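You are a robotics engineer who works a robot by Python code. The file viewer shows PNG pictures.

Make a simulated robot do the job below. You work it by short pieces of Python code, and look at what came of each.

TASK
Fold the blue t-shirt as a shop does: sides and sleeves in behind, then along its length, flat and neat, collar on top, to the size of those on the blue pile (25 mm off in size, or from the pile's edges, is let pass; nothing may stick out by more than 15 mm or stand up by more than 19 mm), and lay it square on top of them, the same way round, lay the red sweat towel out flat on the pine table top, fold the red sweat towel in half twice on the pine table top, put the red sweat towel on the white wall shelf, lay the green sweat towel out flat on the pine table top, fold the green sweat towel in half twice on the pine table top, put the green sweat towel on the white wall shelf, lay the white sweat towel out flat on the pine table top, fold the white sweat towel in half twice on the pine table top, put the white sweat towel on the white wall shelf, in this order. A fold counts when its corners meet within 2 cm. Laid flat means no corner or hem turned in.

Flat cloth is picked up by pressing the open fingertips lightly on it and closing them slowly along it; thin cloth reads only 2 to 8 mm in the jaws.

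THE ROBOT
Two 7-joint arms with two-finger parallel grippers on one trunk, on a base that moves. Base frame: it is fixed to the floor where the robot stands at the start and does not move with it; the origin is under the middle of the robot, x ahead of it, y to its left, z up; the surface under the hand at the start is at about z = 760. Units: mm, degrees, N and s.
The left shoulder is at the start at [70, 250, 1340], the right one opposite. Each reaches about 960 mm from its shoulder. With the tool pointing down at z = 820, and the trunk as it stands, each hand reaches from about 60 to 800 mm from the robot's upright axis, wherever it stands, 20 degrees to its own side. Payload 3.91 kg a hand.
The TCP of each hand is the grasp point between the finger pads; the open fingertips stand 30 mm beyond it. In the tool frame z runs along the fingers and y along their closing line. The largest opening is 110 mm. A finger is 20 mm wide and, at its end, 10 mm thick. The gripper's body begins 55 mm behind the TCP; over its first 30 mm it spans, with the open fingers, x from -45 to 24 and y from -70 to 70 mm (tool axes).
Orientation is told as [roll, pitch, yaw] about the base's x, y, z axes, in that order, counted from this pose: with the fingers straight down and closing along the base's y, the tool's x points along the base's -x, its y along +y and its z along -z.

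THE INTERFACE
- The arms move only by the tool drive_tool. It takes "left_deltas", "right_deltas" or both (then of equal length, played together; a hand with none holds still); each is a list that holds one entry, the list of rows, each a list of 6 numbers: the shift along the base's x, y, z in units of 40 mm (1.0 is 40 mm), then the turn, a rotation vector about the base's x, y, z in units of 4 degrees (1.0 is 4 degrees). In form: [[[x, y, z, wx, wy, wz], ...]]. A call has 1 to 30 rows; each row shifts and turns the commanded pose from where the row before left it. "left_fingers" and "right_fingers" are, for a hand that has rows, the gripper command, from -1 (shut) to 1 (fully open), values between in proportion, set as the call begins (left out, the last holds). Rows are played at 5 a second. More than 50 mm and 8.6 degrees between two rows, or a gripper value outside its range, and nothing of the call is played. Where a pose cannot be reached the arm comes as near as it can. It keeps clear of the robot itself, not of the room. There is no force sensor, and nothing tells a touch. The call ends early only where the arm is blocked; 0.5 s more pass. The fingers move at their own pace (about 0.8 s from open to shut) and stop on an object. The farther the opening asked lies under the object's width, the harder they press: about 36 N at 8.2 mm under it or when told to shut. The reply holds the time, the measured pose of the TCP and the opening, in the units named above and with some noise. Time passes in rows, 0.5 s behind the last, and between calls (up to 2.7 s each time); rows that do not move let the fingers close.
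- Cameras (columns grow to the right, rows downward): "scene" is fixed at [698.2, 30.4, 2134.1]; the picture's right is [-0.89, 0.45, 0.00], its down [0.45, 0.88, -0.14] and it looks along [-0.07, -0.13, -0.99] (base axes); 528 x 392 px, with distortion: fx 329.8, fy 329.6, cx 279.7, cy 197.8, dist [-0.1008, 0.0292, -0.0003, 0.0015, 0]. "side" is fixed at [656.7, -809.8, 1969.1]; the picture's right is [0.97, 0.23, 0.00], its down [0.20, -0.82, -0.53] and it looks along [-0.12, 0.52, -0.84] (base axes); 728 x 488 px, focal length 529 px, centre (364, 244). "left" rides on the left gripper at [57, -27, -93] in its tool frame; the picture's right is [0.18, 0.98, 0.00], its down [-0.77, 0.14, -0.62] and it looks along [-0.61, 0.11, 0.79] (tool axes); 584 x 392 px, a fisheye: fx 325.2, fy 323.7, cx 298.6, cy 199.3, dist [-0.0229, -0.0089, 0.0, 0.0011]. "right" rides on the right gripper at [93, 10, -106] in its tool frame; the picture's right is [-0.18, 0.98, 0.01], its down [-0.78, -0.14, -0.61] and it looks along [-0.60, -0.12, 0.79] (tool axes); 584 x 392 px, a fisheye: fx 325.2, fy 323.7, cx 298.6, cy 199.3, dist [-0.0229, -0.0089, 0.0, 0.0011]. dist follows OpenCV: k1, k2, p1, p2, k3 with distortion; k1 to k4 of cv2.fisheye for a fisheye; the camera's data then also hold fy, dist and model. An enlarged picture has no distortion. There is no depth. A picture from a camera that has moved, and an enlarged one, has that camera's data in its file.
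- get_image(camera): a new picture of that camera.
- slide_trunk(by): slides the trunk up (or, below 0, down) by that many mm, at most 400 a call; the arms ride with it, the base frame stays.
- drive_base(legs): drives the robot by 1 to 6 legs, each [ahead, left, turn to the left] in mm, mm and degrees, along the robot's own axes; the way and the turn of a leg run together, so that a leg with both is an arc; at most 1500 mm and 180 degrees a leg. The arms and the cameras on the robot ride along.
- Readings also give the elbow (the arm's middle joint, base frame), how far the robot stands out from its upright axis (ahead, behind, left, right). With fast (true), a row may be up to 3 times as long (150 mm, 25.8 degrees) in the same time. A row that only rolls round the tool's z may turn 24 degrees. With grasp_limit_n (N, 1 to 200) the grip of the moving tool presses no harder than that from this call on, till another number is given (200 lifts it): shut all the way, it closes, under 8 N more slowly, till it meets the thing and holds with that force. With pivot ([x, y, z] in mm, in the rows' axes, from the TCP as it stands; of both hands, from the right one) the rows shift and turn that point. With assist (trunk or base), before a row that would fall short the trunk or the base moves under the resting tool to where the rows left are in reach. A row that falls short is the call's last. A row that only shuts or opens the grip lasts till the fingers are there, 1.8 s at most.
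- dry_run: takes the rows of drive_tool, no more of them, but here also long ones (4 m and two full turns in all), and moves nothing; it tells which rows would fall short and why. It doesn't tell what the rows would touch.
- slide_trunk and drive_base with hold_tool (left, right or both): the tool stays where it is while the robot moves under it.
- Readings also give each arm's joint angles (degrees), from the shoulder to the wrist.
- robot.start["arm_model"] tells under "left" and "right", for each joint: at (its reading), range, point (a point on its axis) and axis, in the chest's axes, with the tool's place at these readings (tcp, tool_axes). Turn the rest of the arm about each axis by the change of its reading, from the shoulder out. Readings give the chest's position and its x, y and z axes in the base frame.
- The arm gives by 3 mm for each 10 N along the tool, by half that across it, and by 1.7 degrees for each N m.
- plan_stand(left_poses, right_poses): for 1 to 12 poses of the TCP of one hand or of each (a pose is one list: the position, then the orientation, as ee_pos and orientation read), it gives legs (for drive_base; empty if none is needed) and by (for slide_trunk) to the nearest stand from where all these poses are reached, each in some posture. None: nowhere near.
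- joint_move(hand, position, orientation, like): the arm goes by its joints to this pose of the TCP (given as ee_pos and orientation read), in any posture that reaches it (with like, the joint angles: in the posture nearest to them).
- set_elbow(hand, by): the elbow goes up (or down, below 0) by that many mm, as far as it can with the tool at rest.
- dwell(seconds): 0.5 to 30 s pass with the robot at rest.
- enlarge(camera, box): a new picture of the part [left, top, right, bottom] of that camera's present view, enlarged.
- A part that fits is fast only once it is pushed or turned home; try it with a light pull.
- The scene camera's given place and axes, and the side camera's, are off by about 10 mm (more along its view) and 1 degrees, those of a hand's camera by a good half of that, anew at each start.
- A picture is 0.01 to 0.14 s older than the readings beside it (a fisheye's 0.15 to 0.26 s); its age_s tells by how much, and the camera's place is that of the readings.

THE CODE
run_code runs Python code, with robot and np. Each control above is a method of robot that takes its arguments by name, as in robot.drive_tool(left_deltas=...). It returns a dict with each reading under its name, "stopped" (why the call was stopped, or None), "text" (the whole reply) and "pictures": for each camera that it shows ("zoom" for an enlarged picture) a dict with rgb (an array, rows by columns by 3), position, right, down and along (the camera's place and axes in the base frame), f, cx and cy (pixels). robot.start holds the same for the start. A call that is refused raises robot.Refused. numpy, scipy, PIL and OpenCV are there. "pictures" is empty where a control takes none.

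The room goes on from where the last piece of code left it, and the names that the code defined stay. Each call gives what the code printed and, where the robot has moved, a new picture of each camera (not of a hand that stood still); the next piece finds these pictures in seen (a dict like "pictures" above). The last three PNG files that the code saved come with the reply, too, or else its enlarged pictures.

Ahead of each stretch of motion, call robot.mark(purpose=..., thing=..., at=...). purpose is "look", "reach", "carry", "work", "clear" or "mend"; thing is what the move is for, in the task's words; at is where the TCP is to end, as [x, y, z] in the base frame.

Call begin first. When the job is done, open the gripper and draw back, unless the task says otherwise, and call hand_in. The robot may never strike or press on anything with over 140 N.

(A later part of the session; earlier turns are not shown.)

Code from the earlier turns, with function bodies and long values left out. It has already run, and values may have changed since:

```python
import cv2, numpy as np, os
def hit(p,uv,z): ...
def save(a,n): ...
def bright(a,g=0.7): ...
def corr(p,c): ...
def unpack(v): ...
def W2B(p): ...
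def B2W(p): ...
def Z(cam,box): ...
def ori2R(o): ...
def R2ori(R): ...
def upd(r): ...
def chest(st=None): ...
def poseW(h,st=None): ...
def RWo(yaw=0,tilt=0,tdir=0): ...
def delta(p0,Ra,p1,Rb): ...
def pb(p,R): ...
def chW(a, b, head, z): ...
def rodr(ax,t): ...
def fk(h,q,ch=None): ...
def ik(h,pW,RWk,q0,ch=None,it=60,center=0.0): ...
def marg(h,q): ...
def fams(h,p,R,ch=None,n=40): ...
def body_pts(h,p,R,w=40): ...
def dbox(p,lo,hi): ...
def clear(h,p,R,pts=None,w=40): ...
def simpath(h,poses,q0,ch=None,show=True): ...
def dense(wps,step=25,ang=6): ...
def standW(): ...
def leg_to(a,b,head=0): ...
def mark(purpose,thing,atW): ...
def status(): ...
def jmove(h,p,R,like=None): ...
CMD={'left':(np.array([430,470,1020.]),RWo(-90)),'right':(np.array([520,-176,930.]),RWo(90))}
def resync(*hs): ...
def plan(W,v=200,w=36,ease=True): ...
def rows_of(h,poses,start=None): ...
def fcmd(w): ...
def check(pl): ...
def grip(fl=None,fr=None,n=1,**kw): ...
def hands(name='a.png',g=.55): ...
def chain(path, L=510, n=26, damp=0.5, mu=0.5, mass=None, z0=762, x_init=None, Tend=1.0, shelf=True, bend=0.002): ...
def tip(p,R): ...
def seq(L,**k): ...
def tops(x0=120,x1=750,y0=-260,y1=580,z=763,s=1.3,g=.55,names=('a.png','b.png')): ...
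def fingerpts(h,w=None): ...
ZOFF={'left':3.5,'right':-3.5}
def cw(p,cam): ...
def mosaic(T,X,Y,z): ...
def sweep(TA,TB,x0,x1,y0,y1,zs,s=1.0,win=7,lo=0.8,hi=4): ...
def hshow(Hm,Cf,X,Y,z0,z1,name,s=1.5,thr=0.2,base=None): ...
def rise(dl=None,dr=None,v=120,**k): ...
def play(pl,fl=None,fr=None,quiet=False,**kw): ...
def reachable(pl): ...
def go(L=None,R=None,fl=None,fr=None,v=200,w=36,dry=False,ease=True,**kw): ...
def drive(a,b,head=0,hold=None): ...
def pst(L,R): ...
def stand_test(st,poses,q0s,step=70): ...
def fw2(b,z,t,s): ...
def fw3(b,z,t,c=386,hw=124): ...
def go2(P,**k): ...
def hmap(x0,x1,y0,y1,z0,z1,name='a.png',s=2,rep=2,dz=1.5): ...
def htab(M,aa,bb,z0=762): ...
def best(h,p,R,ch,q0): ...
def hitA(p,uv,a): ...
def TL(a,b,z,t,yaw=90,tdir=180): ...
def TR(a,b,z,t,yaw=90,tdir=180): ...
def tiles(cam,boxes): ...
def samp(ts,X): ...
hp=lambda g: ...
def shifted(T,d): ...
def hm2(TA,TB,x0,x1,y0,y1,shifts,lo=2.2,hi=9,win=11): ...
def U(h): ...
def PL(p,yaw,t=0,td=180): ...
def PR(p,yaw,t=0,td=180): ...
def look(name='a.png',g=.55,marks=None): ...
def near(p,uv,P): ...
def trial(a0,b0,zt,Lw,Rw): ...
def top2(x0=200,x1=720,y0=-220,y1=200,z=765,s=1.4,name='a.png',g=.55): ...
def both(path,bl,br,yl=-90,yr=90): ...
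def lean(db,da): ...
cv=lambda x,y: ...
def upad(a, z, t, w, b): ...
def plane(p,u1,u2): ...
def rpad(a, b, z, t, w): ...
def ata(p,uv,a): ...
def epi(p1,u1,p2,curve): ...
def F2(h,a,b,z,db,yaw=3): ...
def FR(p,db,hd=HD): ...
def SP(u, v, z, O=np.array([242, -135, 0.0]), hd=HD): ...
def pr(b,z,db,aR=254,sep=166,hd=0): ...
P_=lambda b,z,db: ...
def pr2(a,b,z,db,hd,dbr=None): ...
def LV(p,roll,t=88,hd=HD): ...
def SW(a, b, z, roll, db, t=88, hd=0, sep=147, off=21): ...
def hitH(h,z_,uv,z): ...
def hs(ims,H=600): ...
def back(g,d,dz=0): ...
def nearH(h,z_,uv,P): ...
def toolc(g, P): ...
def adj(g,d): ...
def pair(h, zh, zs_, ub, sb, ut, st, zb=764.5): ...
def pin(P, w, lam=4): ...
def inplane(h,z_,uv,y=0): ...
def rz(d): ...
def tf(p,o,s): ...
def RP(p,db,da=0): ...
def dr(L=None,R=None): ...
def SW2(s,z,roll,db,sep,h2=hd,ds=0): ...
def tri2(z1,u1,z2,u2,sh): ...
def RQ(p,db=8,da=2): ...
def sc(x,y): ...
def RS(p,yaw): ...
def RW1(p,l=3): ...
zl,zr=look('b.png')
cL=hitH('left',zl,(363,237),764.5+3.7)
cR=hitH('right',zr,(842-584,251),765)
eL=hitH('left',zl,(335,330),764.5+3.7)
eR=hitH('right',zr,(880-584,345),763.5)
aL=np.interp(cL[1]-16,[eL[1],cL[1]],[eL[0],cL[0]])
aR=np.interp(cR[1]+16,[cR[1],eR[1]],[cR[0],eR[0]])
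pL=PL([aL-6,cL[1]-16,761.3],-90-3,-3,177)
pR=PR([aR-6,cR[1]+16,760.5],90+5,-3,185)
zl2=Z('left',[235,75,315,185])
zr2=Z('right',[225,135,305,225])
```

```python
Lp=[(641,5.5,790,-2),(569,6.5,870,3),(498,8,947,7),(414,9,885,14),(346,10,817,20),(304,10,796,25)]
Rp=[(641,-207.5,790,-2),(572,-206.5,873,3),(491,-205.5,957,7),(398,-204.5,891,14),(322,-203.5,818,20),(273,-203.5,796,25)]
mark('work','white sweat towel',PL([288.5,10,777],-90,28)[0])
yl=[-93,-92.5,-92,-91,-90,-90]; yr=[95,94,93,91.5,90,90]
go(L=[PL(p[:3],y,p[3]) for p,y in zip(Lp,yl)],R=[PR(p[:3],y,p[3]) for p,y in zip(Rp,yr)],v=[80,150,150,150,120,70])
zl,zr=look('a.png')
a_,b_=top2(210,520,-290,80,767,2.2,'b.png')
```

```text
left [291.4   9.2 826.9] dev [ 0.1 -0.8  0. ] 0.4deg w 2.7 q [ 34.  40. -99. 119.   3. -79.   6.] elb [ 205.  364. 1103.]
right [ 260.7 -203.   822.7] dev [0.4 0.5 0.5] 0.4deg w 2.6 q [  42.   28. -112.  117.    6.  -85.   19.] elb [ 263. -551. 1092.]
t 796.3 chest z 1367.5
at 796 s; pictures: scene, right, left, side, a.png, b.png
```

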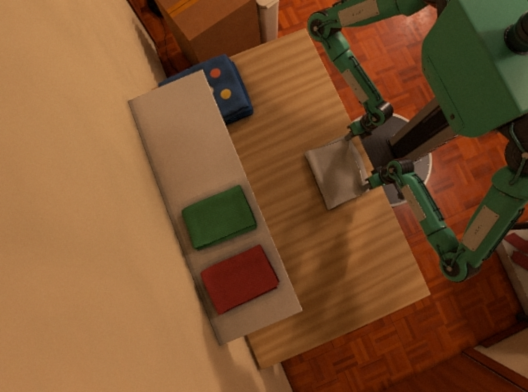

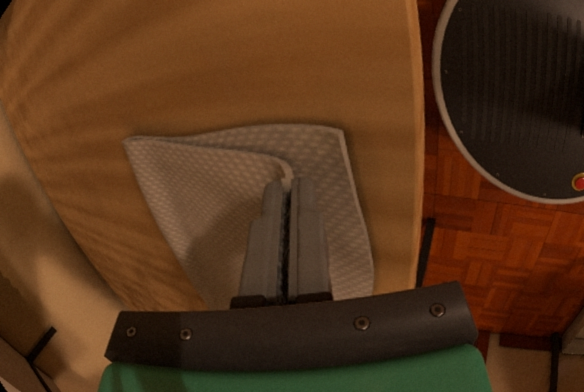

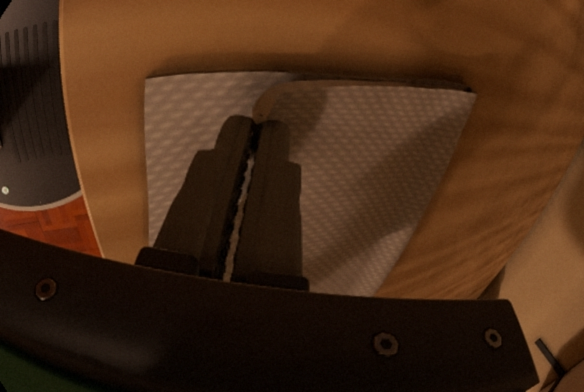

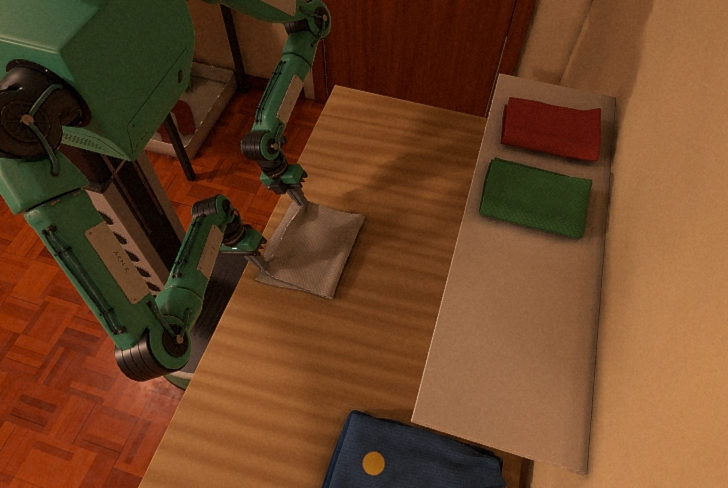

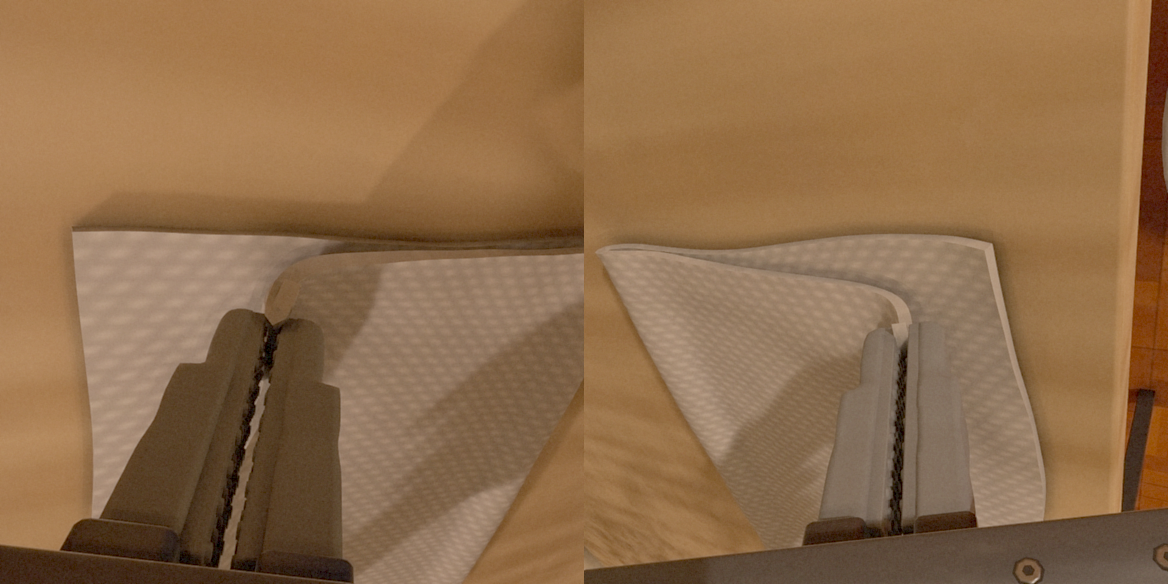

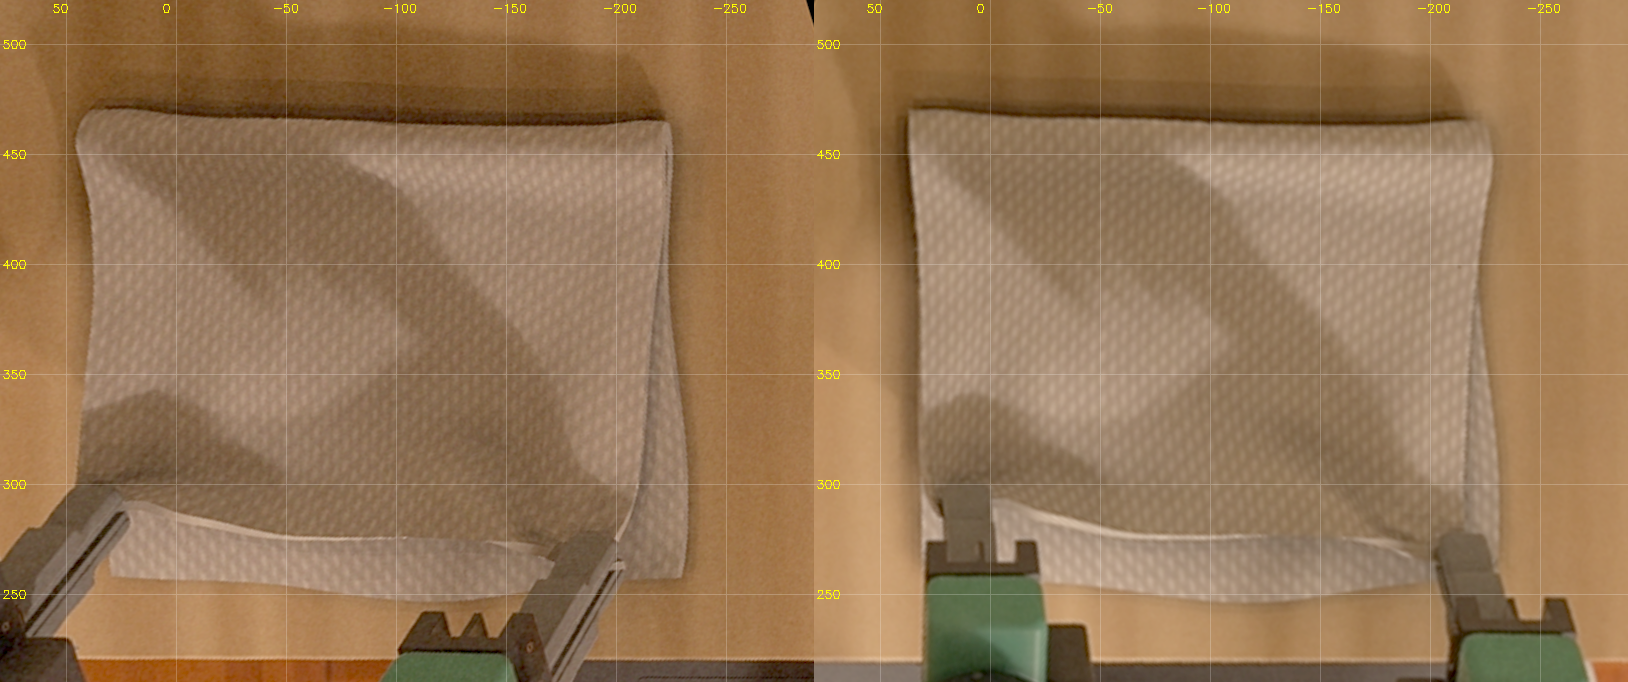

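```python
status()
```

```text
left [291.4   9.2 826.9] ori [ 24.8   0.3 -89.8] w 2.7 q [ 34.1  40.2 -99.4 119.3   3.2 -78.7   6.5] elb [ 205.3  364.2 1102.9]
right [ 260.7 -203.   822.7] ori [-24.7  -0.   89.8] w 2.6 q [  41.5   28.  -112.   116.9    5.5  -85.2   19.1] elb [ 262.9 -551.  1092. ]
stand [ -38.5 -132.1   -0. ] chest z 1367.5 t 796.3 stopped None
at 796 s; pictures: none, as the robot has not moved
```

```python
zl,zr=look('a.png')
top2(200,520,-280,80,z=768,s=2.0,name='b.png')
for h in('left','right'): print(h,np.round(CMD[h][0]+30*CMD[h][1][:,2],1))
print(zl['rgb'].shape,zr['rgb'].shape)
```

```text
left [304.   10.  799.7]
right [ 273.  -203.5  795. ]
(584, 584, 3) (584, 584, 3)
at 796 s; pictures: a.png, b.png
```

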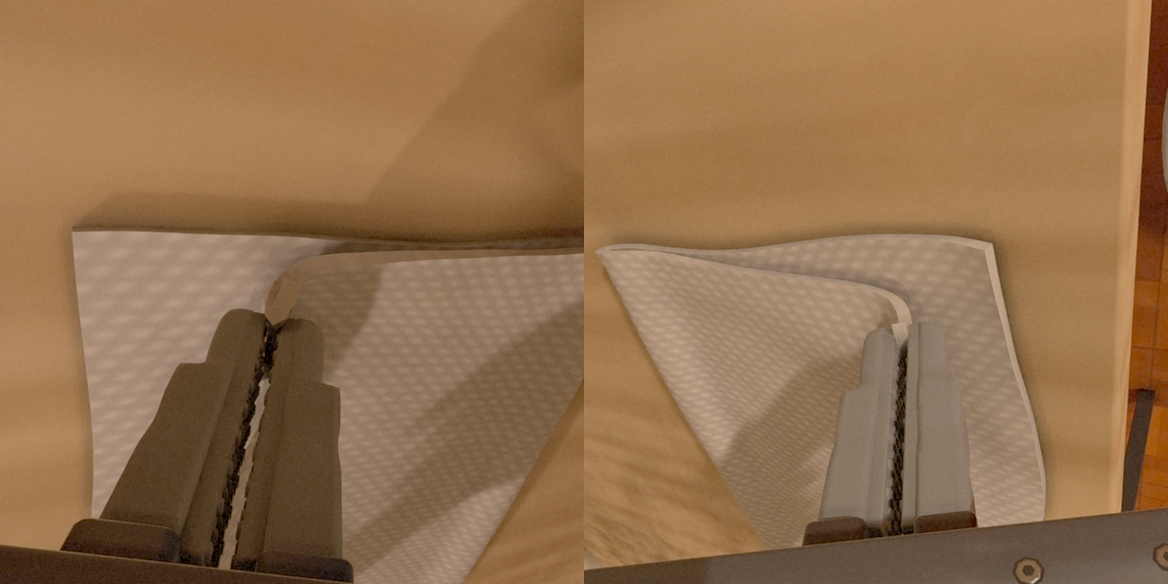

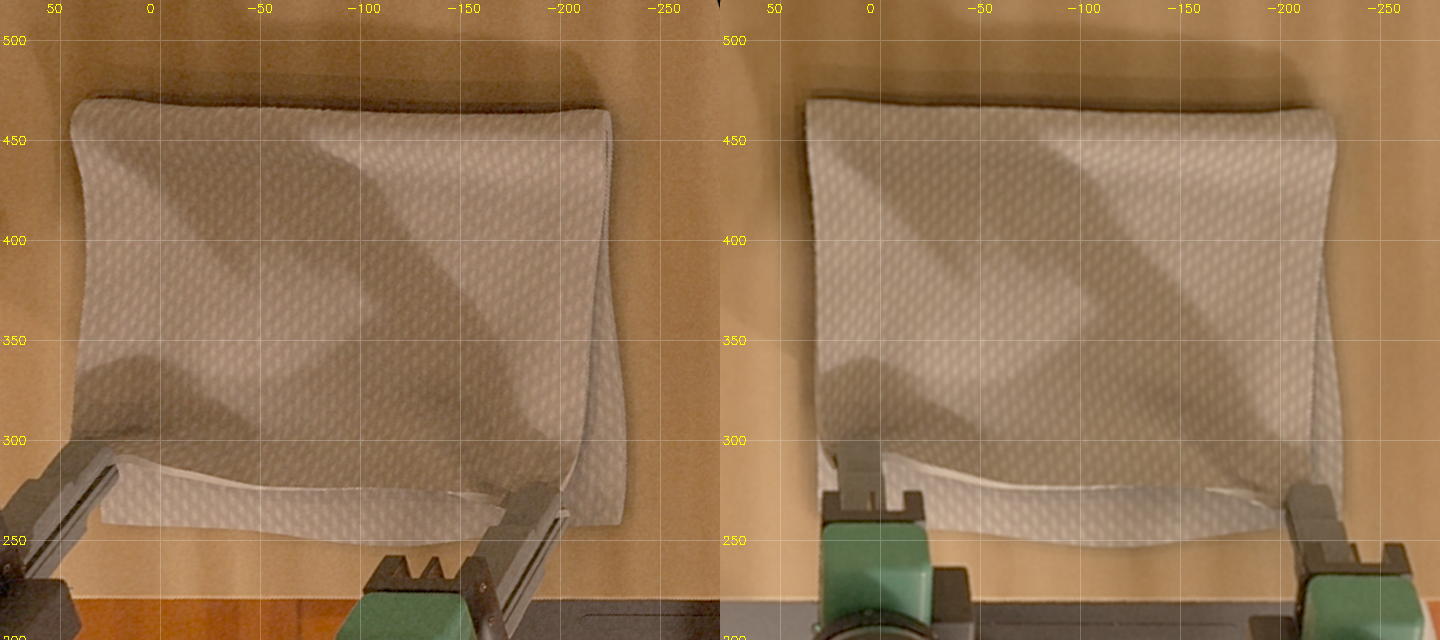

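```python
print(hitH('left',zl,(73,232),764.5), hit(zl,(73,232),764.5))
print(hitH('right',zr,(992-584,245),764.5), hit(zr,(992-584,245),764.5))
print('table edge R',hitH('right',zr,(1130-584,245),760),hitH('right',zr,(1148-584,100),760))
for u_ in[(330,254),(400,250),(580,247)]: print(hitH('left',zl,u_,780))
print(ZOFF)
```

```text
[263.4  24.1 764.5] [264.   26.7 764.5]
[ 252.7 -225.8  764.5] [ 254.5 -222.5  764.5]
table edge R [ 211.6 -224.7  760. ] [ 209.5 -264.   760. ]
[324.   26.7 780. ]
[345.8  28.4 780. ]
[418.8  31.5 780. ]
{'left': 3.5, 'right': -3.5}
at 796 s; pictures: none, as the robot has not moved
```

```python
mark('work','white sweat towel',[276,10,804])
go(L=[PL([293,10,790],-90,27),PL([289.5,10,778],-90,28)],R=[PR([262.5,-203.5,790],90,27),PR([259,-203.5,778],90,28)],v=60)
status()
zl,zr=look('a.png')
top2(200,520,-280,80,z=768,s=2.0,name='b.png')
```

```text
left [275.8   9.1 808.4] dev [ 0.4 -0.9  0.2] 0.3deg w 2.7 q [  31.   40. -101.  117.   -4.  -78.    9.] elb [ 192.  360. 1091.]
right [ 245.3 -202.6  804.1] dev [0.4 0.9 0.6] 0.4deg w 2.6 q [  38.   27. -114.  115.   -1.  -86.   21.] elb [ 251. -545. 1078.]
t 798.1 chest z 1367.5
left [275.8   9.1 808.4] ori [ 27.8   0.2 -89.8] w 2.7 q [  31.    39.6 -100.9  117.3   -3.9  -78.1    9.3] elb [ 191.7  360.4 1090.9]
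right [ 245.3 -202.6  804.1] ori [-27.7   0.1  89.8] w 2.6 q [  38.5   27.1 -113.9  114.6   -0.6  -85.8   21.4] elb [ 250.6 -544.8 1077.8]
stand [ -38.5 -132.1   -0. ] chest z 1367.5 t 798.1 stopped None
at 798 s; pictures: scene, right, left, side, a.png, b.png
```

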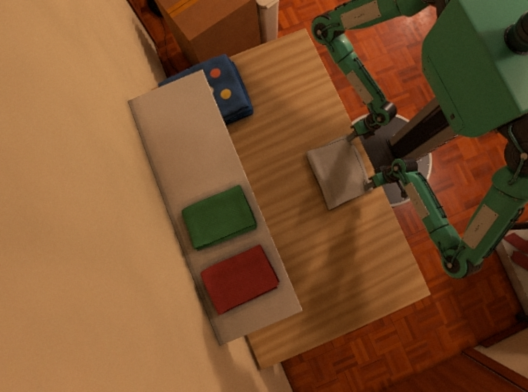

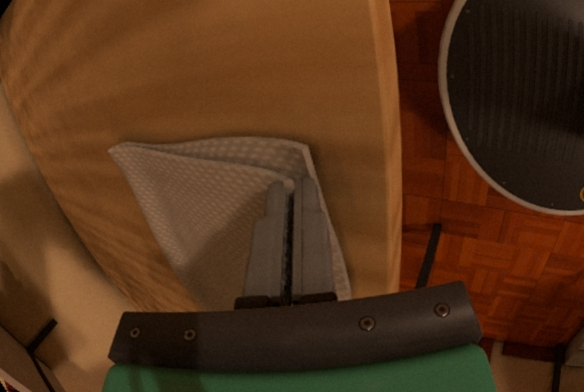

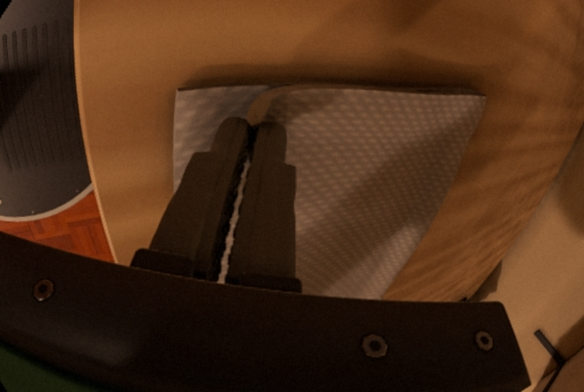

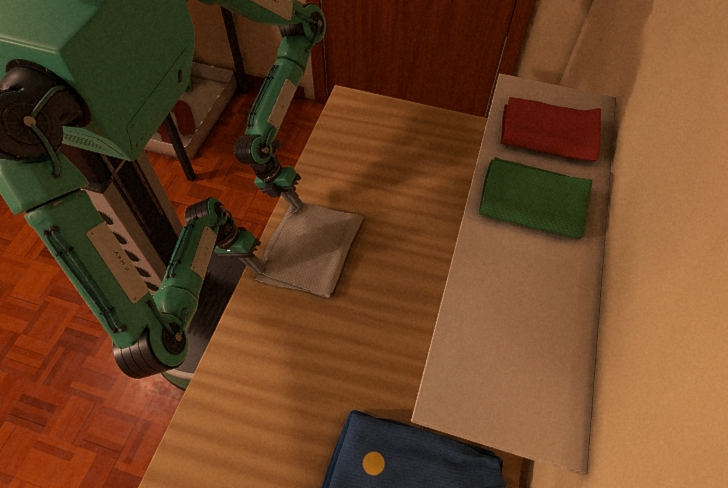

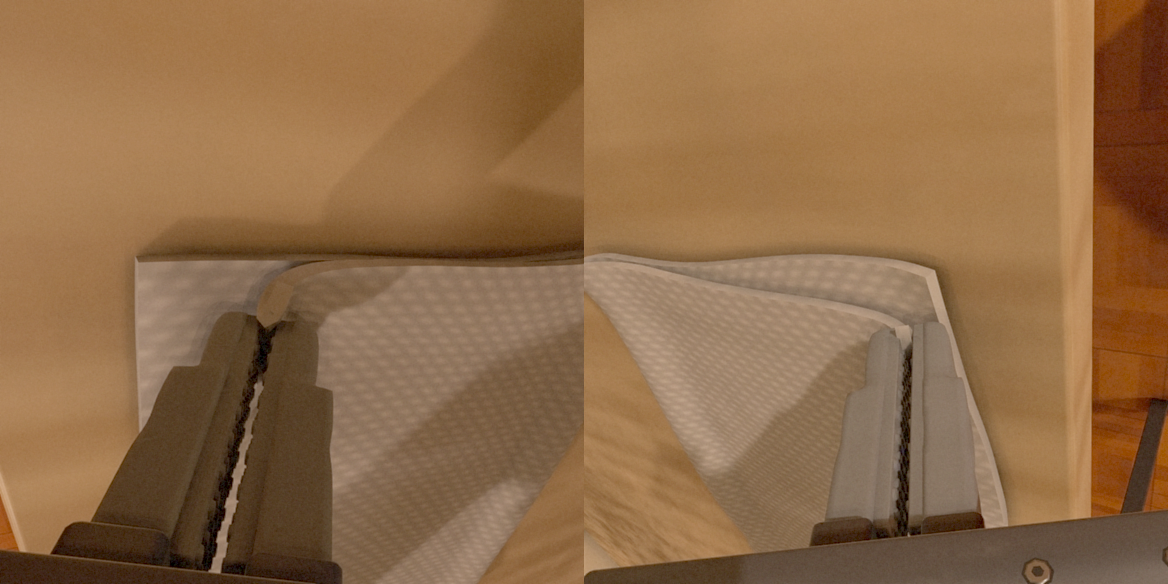

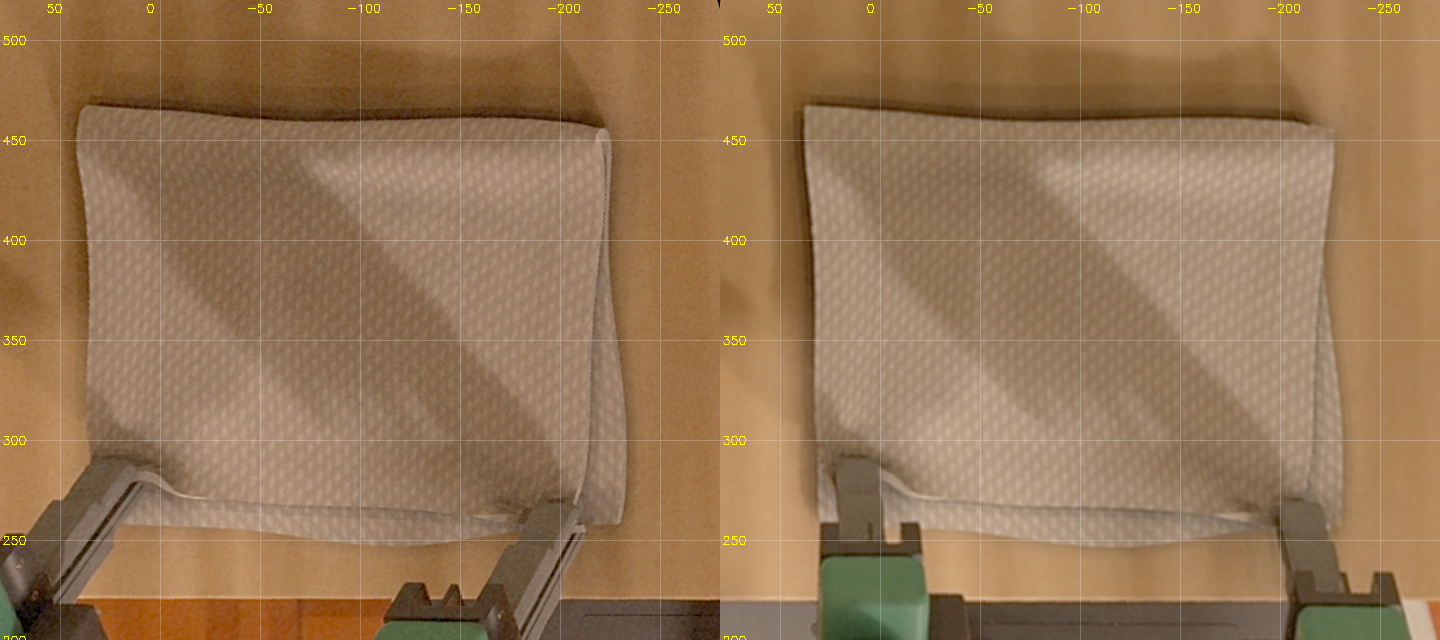

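```python
print(hitH('left',zl,(137,261),764.5),hitH('right',zr,(932-584,272),764.5))
```

```text
[262.6  25.6 764.5] [ 254.8 -224.7  764.5]
at 798 s; pictures: none, as the robot has not moved
```

```python
mark('clear','white sweat towel',[274,10,845])
L=[PL([289.5,10,z],-90,28) for z in(779,782,790,803,815)]
R=[PR([259,-203.5,z],90,28) for z in(779,782,790,803,815)]
play({'left':L,'right':R},fl=29,fr=28)
zl,zr=look('a.png')
top2(200,520,-280,80,z=768,s=2.0,name='b.png')
```

```text
left [275.9   9.9 845.6] dev [ 0.5 -0.1  0.4] 0.4deg w 28.7 q [  33.   41. -101.  123.   -2.  -82.    8.] elb [ 198.  369. 1103.]
right [ 245.2 -202.7  841.2] dev [0.3 0.8 0.7] 0.5deg w 27.6 q [  41.   28. -113.  120.    2.  -90.   21.] elb [ 259. -549. 1088.]
t 799.7 chest z 1368.2
at 800 s; pictures: scene, right, left, side, a.png, b.png
```

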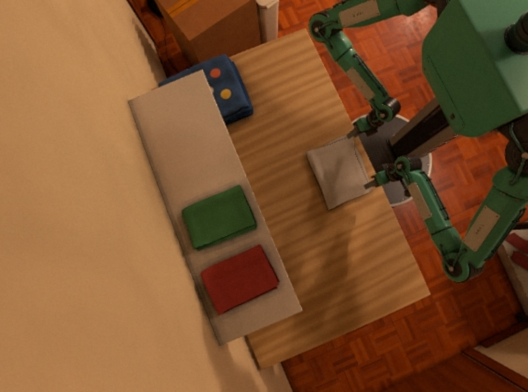

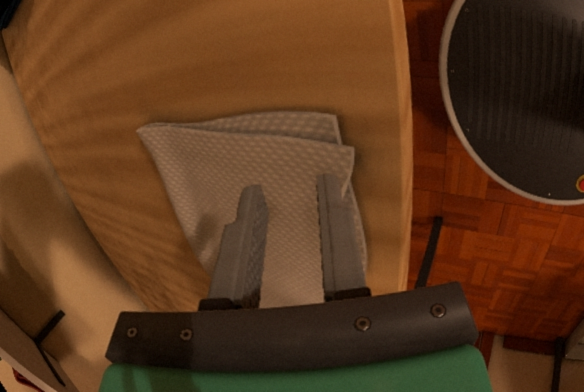

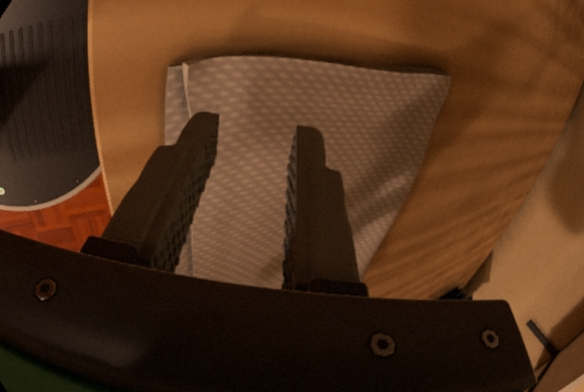

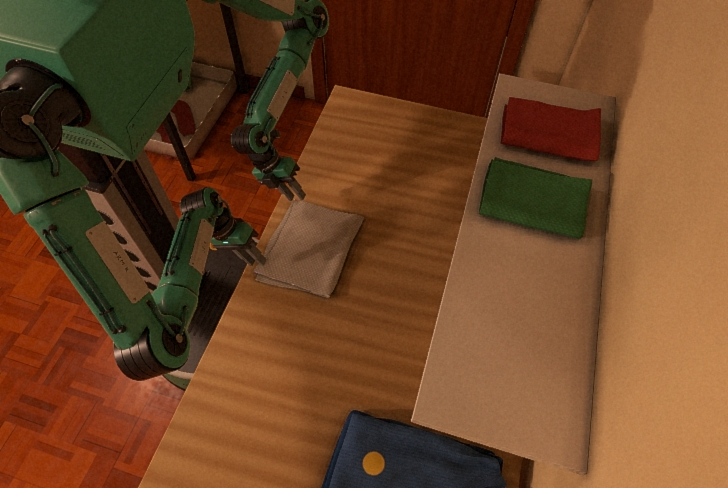

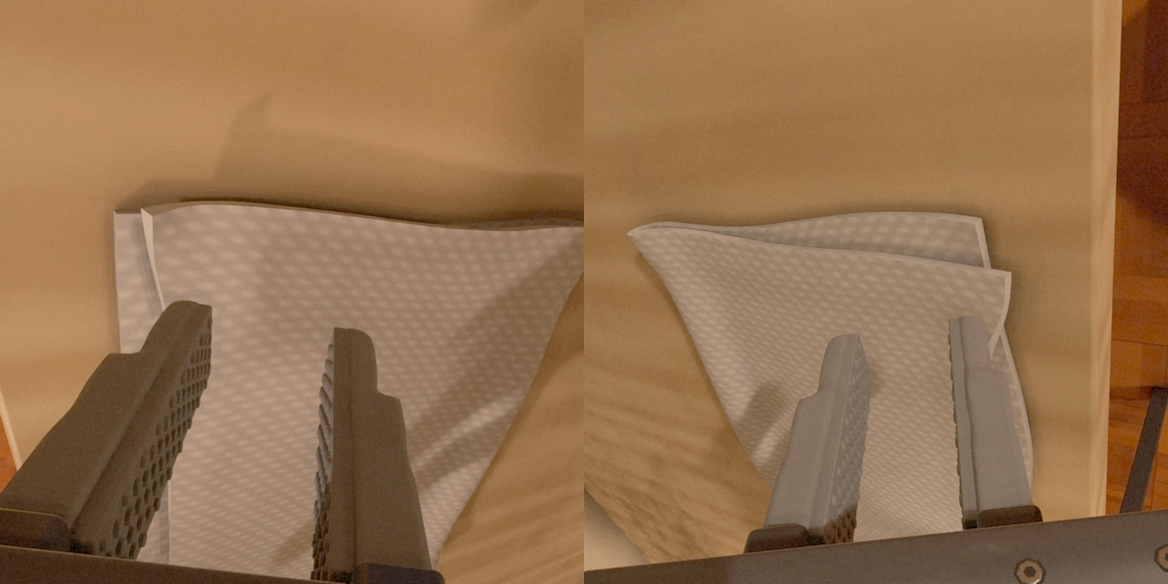

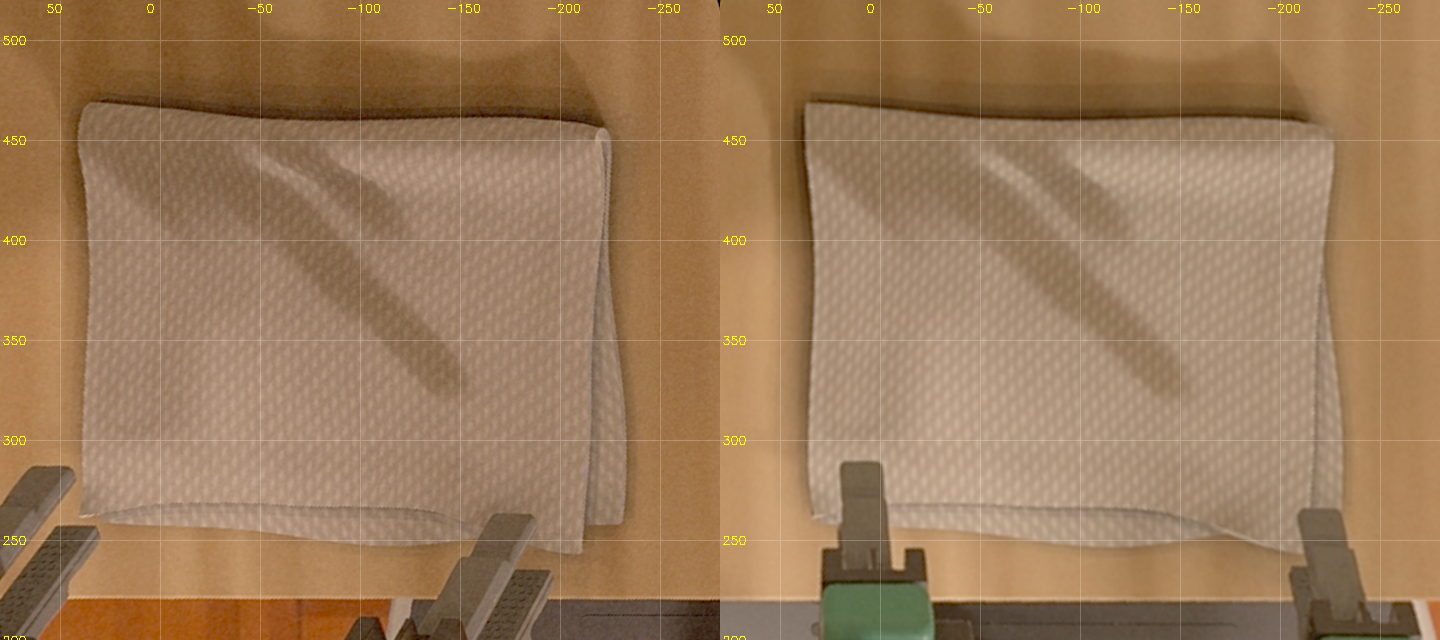

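```python
zs=Z('side',[235,235,315,305]); zr2=Z('right',[290,90,390,190]); zl2=Z('left',[140,30,240,130]); zs2=Z('side',[270,175,340,235])
save(hs([bright(zs['rgb'],.6),bright(zr2['rgb'],.55)],600),'a.png'); save(hs([bright(zs2['rgb'],.6),bright(zl2['rgb'],.55)],600),'b.png')
print(zs['rgb'].shape,zr2['rgb'].shape,zs2['rgb'].shape)
print(hitH('right',zr,(978-584,220),764.5),hitH('right',zr,(1005-584,273),769))
print(hitH('left',zl,(115,213),764.5),hitH('left',zl,(143,209),772))
```

```text
(488, 728, 3) (584, 584, 3) (488, 728, 3)
[ 253.  -225.4  764.5] [ 242.8 -207.2  769. ]
[263.2  24.  764.5] [269.2  27.7 772. ]
at 800 s; pictures: a.png, b.png
```

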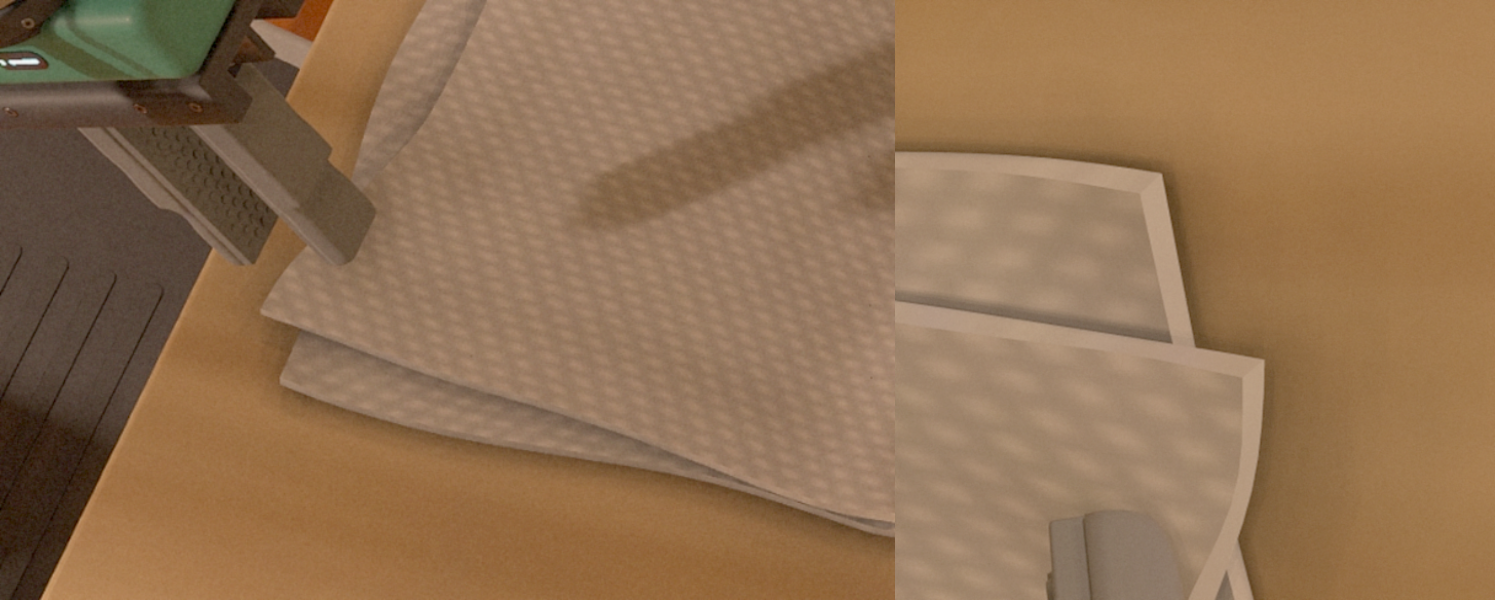

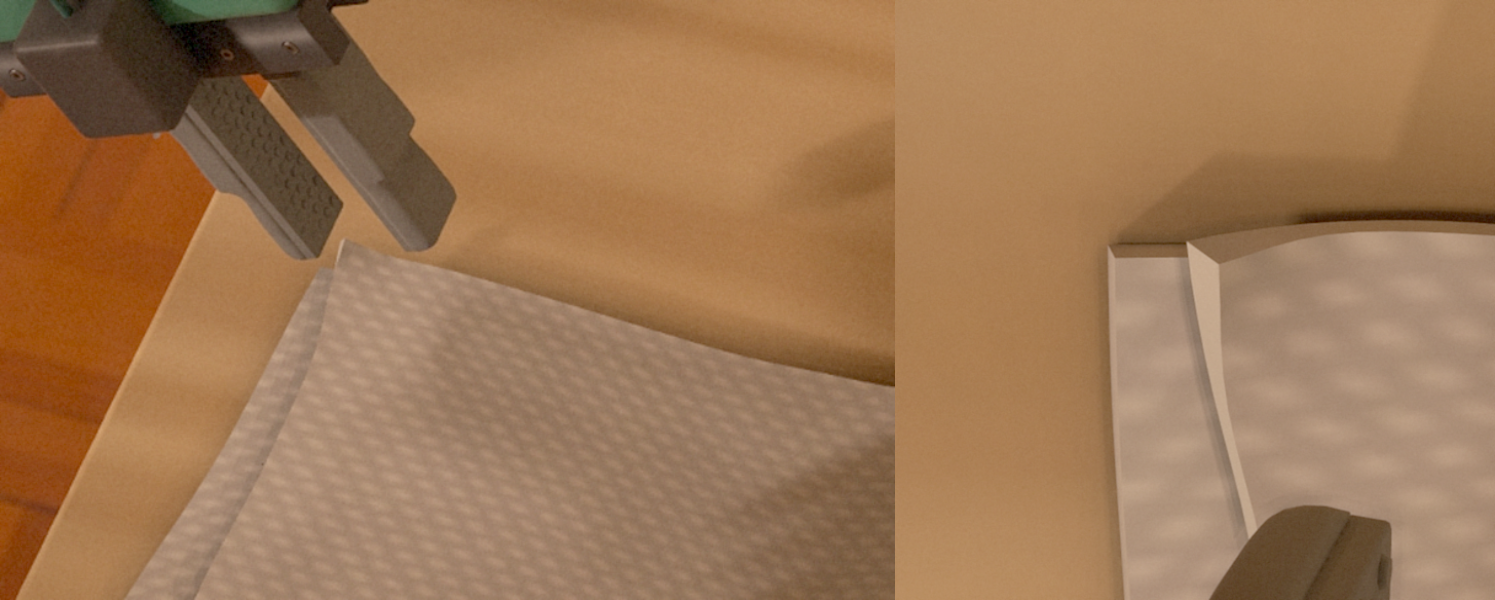

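```python
k=584/600; ks=488/600
print(pair('right',zr2,zs,((1163-895)*k,173*k),(283*ks,380*ks),((1264-895)*k,359*k),(263*ks,312*ks)))
print(pair('left',zl2,zs2,((1110-895)*k,250*k),(320*ks,268*ks),((1189-895)*k,243*k),(343*ks,240*ks)))
for u_ in [(1163,173),(1195,345),(1240,545),(900,153)]: print('bottom',hitH('right',zr2,((u_[0]-895)*k,u_[1]*k),764.5))
for u_ in [(1264,359),(1262,450),(1248,520),(1205,598),(900,304)]: print('top',hitH('right',zr2,((u_[0]-895)*k,u_[1]*k),769),hitH('right',zr2,((u_[0]-895)*k,u_[1]*k),773))
```

```text
(array([ 258.2, -228. ,  764.5]), array([-12.3,  16.6,   7.3]), [array([-0.1, -1.7]), array([ 0.1, -0.5])])
(array([258.2,  31.2, 764.5]), array([ 5.9,  4.1, 10. ]), [array([ 5.6, -3. ]), array([-1.7,  0.3])])
bottom [ 251.5 -226.3  764.5]
bottom [ 250.2 -206.4  764.5]
bottom [ 247.5 -180.2  764.5]
bottom [ 282.9 -228.   764.5]
top [ 240.5 -207.9  769. ] [ 238.9 -210.3  773. ]
top [ 241.7 -196.6  769. ] [ 240.  -199.3  773. ]
top [ 244.2 -187.1  769. ] [ 242.4 -190.   773. ]
top [ 250.6 -175.1  769. ] [ 248.7 -178.3  773. ]
top [ 284.3 -211.7  769. ] [ 281.5 -213.9  773. ]
at 800 s; pictures: none, as the robot has not moved
```

```python
def pinR(P,w,lam=8):
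    return PR(np.array(P,float)-w/2*np.array([np.cos(np.radians(lam)),0,np.sin(np.radians(lam))]),90,lam,180)
Pp=np.array([257.,-201,768.5])
mark('mend','white sweat towel',pinR(Pp,28)[0])
go(R=[pinR(Pp+[0,0,18],28,10),pinR(Pp,28)],v=80)
zr=Z('right',[230,110,370,250]); zs=Z('side',[235,235,315,305])
save(hs([bright(zs['rgb'],.6),bright(zr['rgb'],.55)],600),'a.png')
```

```text
right [ 239.3 -200.1  796.3] dev [0.3 0.9 1. ] 0.3deg w 27.7 q [  42.   28. -109.  113.   24.  -77.   13.] elb [ 264. -552. 1093.]
t 801.1 chest z 1367.7
at 801 s; pictures: scene, right, side, a.png
```

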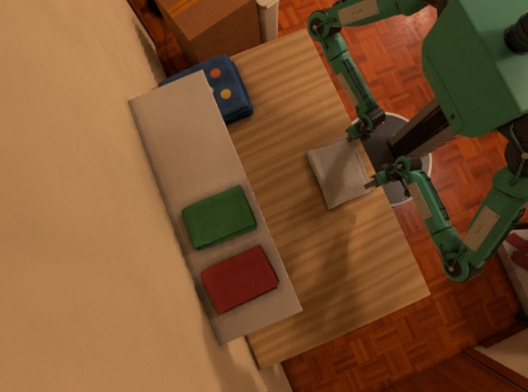

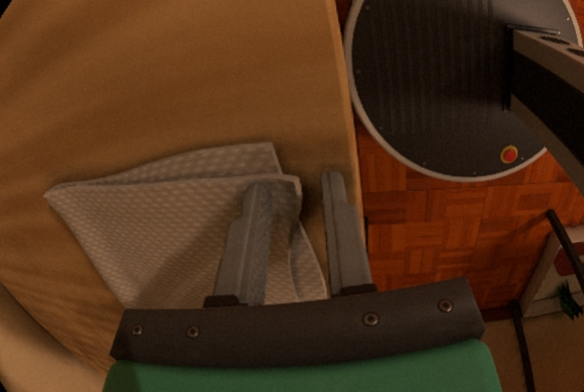

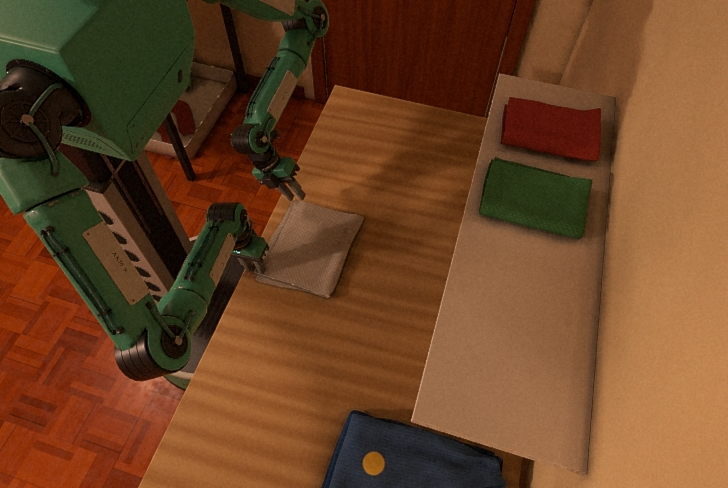

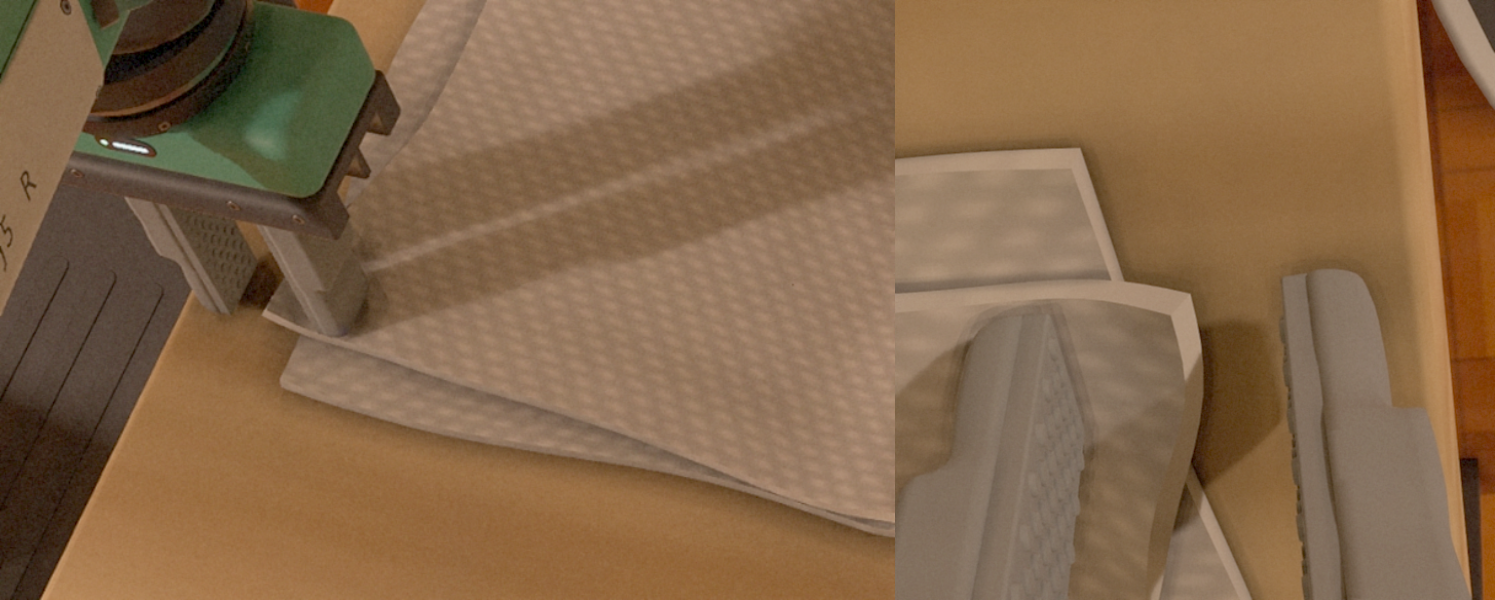

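```python
play({'right':[pinR(Pp,18),pinR(Pp,15)]},fr=15)
play({'right':[pinR(Pp,6),pinR(Pp,3)]},fr=0)
zr=Z('right',[230,110,370,250]); zs=Z('side',[235,235,315,305])
save(hs([bright(zs['rgb'],.6),bright(zr['rgb'],.55)],600),'a.png')
```

```text
right [ 245.6 -199.3  796.7] dev [0.2 1.7 0.5] 0.2deg w 14.6 q [  42.   28. -108.  112.   25.  -77.   12.] elb [ 267. -550. 1094.]
t 801.8 chest z 1367.7
right [ 251.5 -199.5  798. ] dev [0.2 1.5 1. ] 0.3deg w 2.6 q [  42.   28. -108.  112.   26.  -77.   11.] elb [ 269. -550. 1097.]
t 802.5 chest z 1367.7
at 803 s; pictures: scene, right, side, a.png
```

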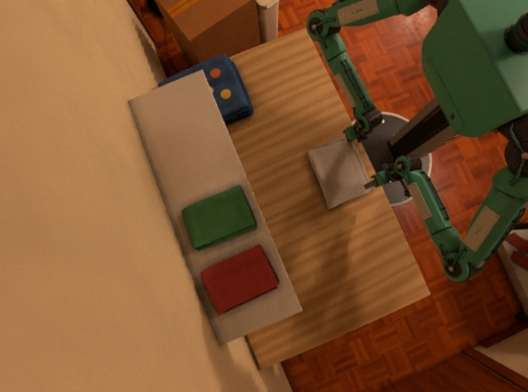

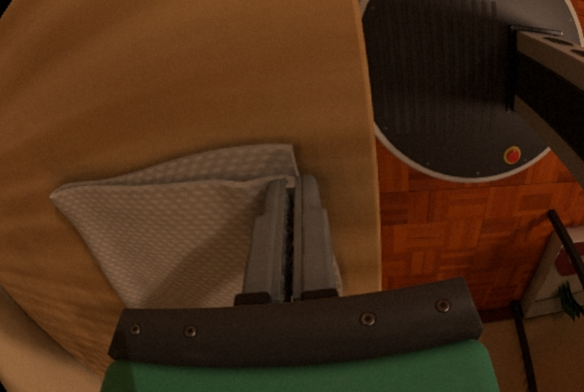

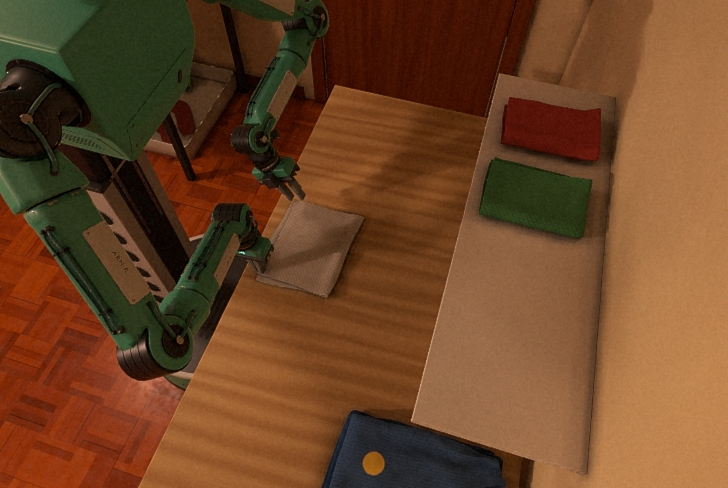

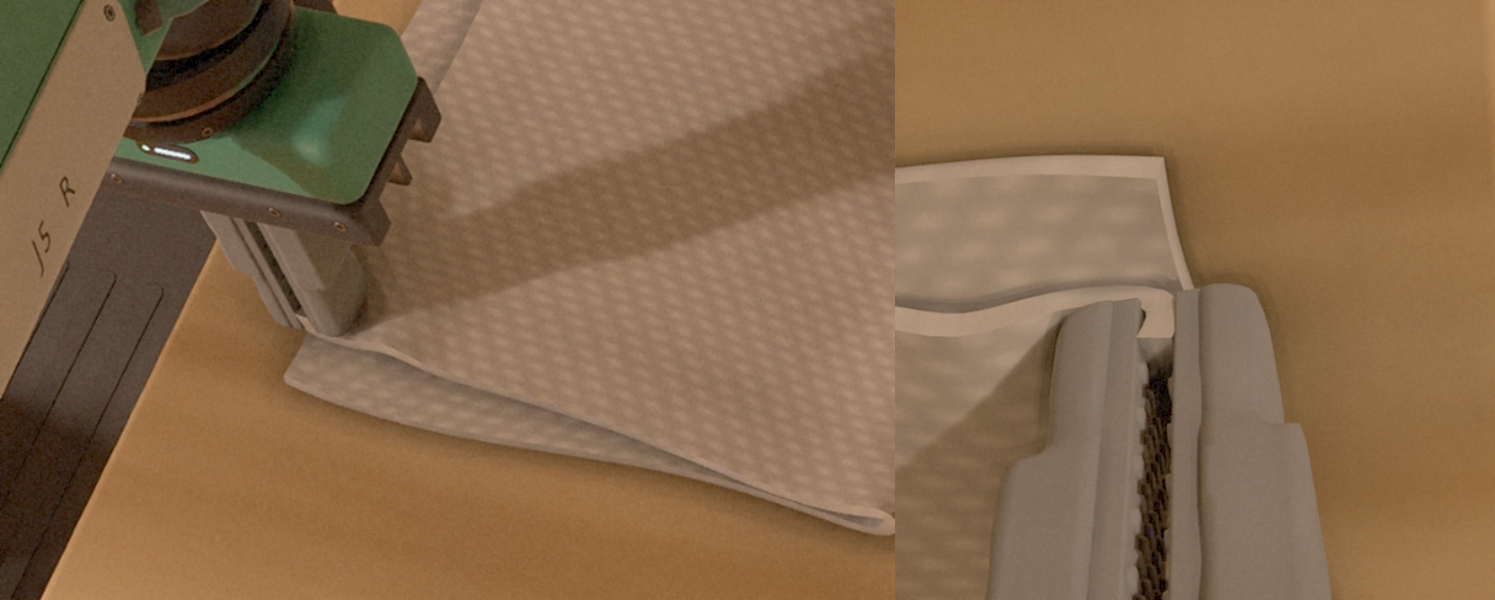

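```python
mark('mend','white sweat towel',pinR([269,-211,774],3)[0])
go(R=[pinR([262,-202,792],3),pinR([281,-205,822],3),pinR([275,-211,797],3),pinR([268,-212,776],3)],v=80)
zr=Z('right',[130,70,370,270]); zs=Z('side',[235,235,345,315])
save(hs([bright(zs['rgb'],.6),bright(zr['rgb'],.55)],600),'a.png')
top2(200,520,-280,80,z=768,s=2.0,name='b.png')
```

```text
right [ 262.2 -210.5  805.1] dev [-0.1  1.5  0.6] 0.3deg w 2.6 q [  44.   30. -107.  113.   27.  -76.   10.] elb [ 271. -561. 1106.]
t 804.5 chest z 1367.6
at 805 s; pictures: scene, right, side, a.png, b.png
```

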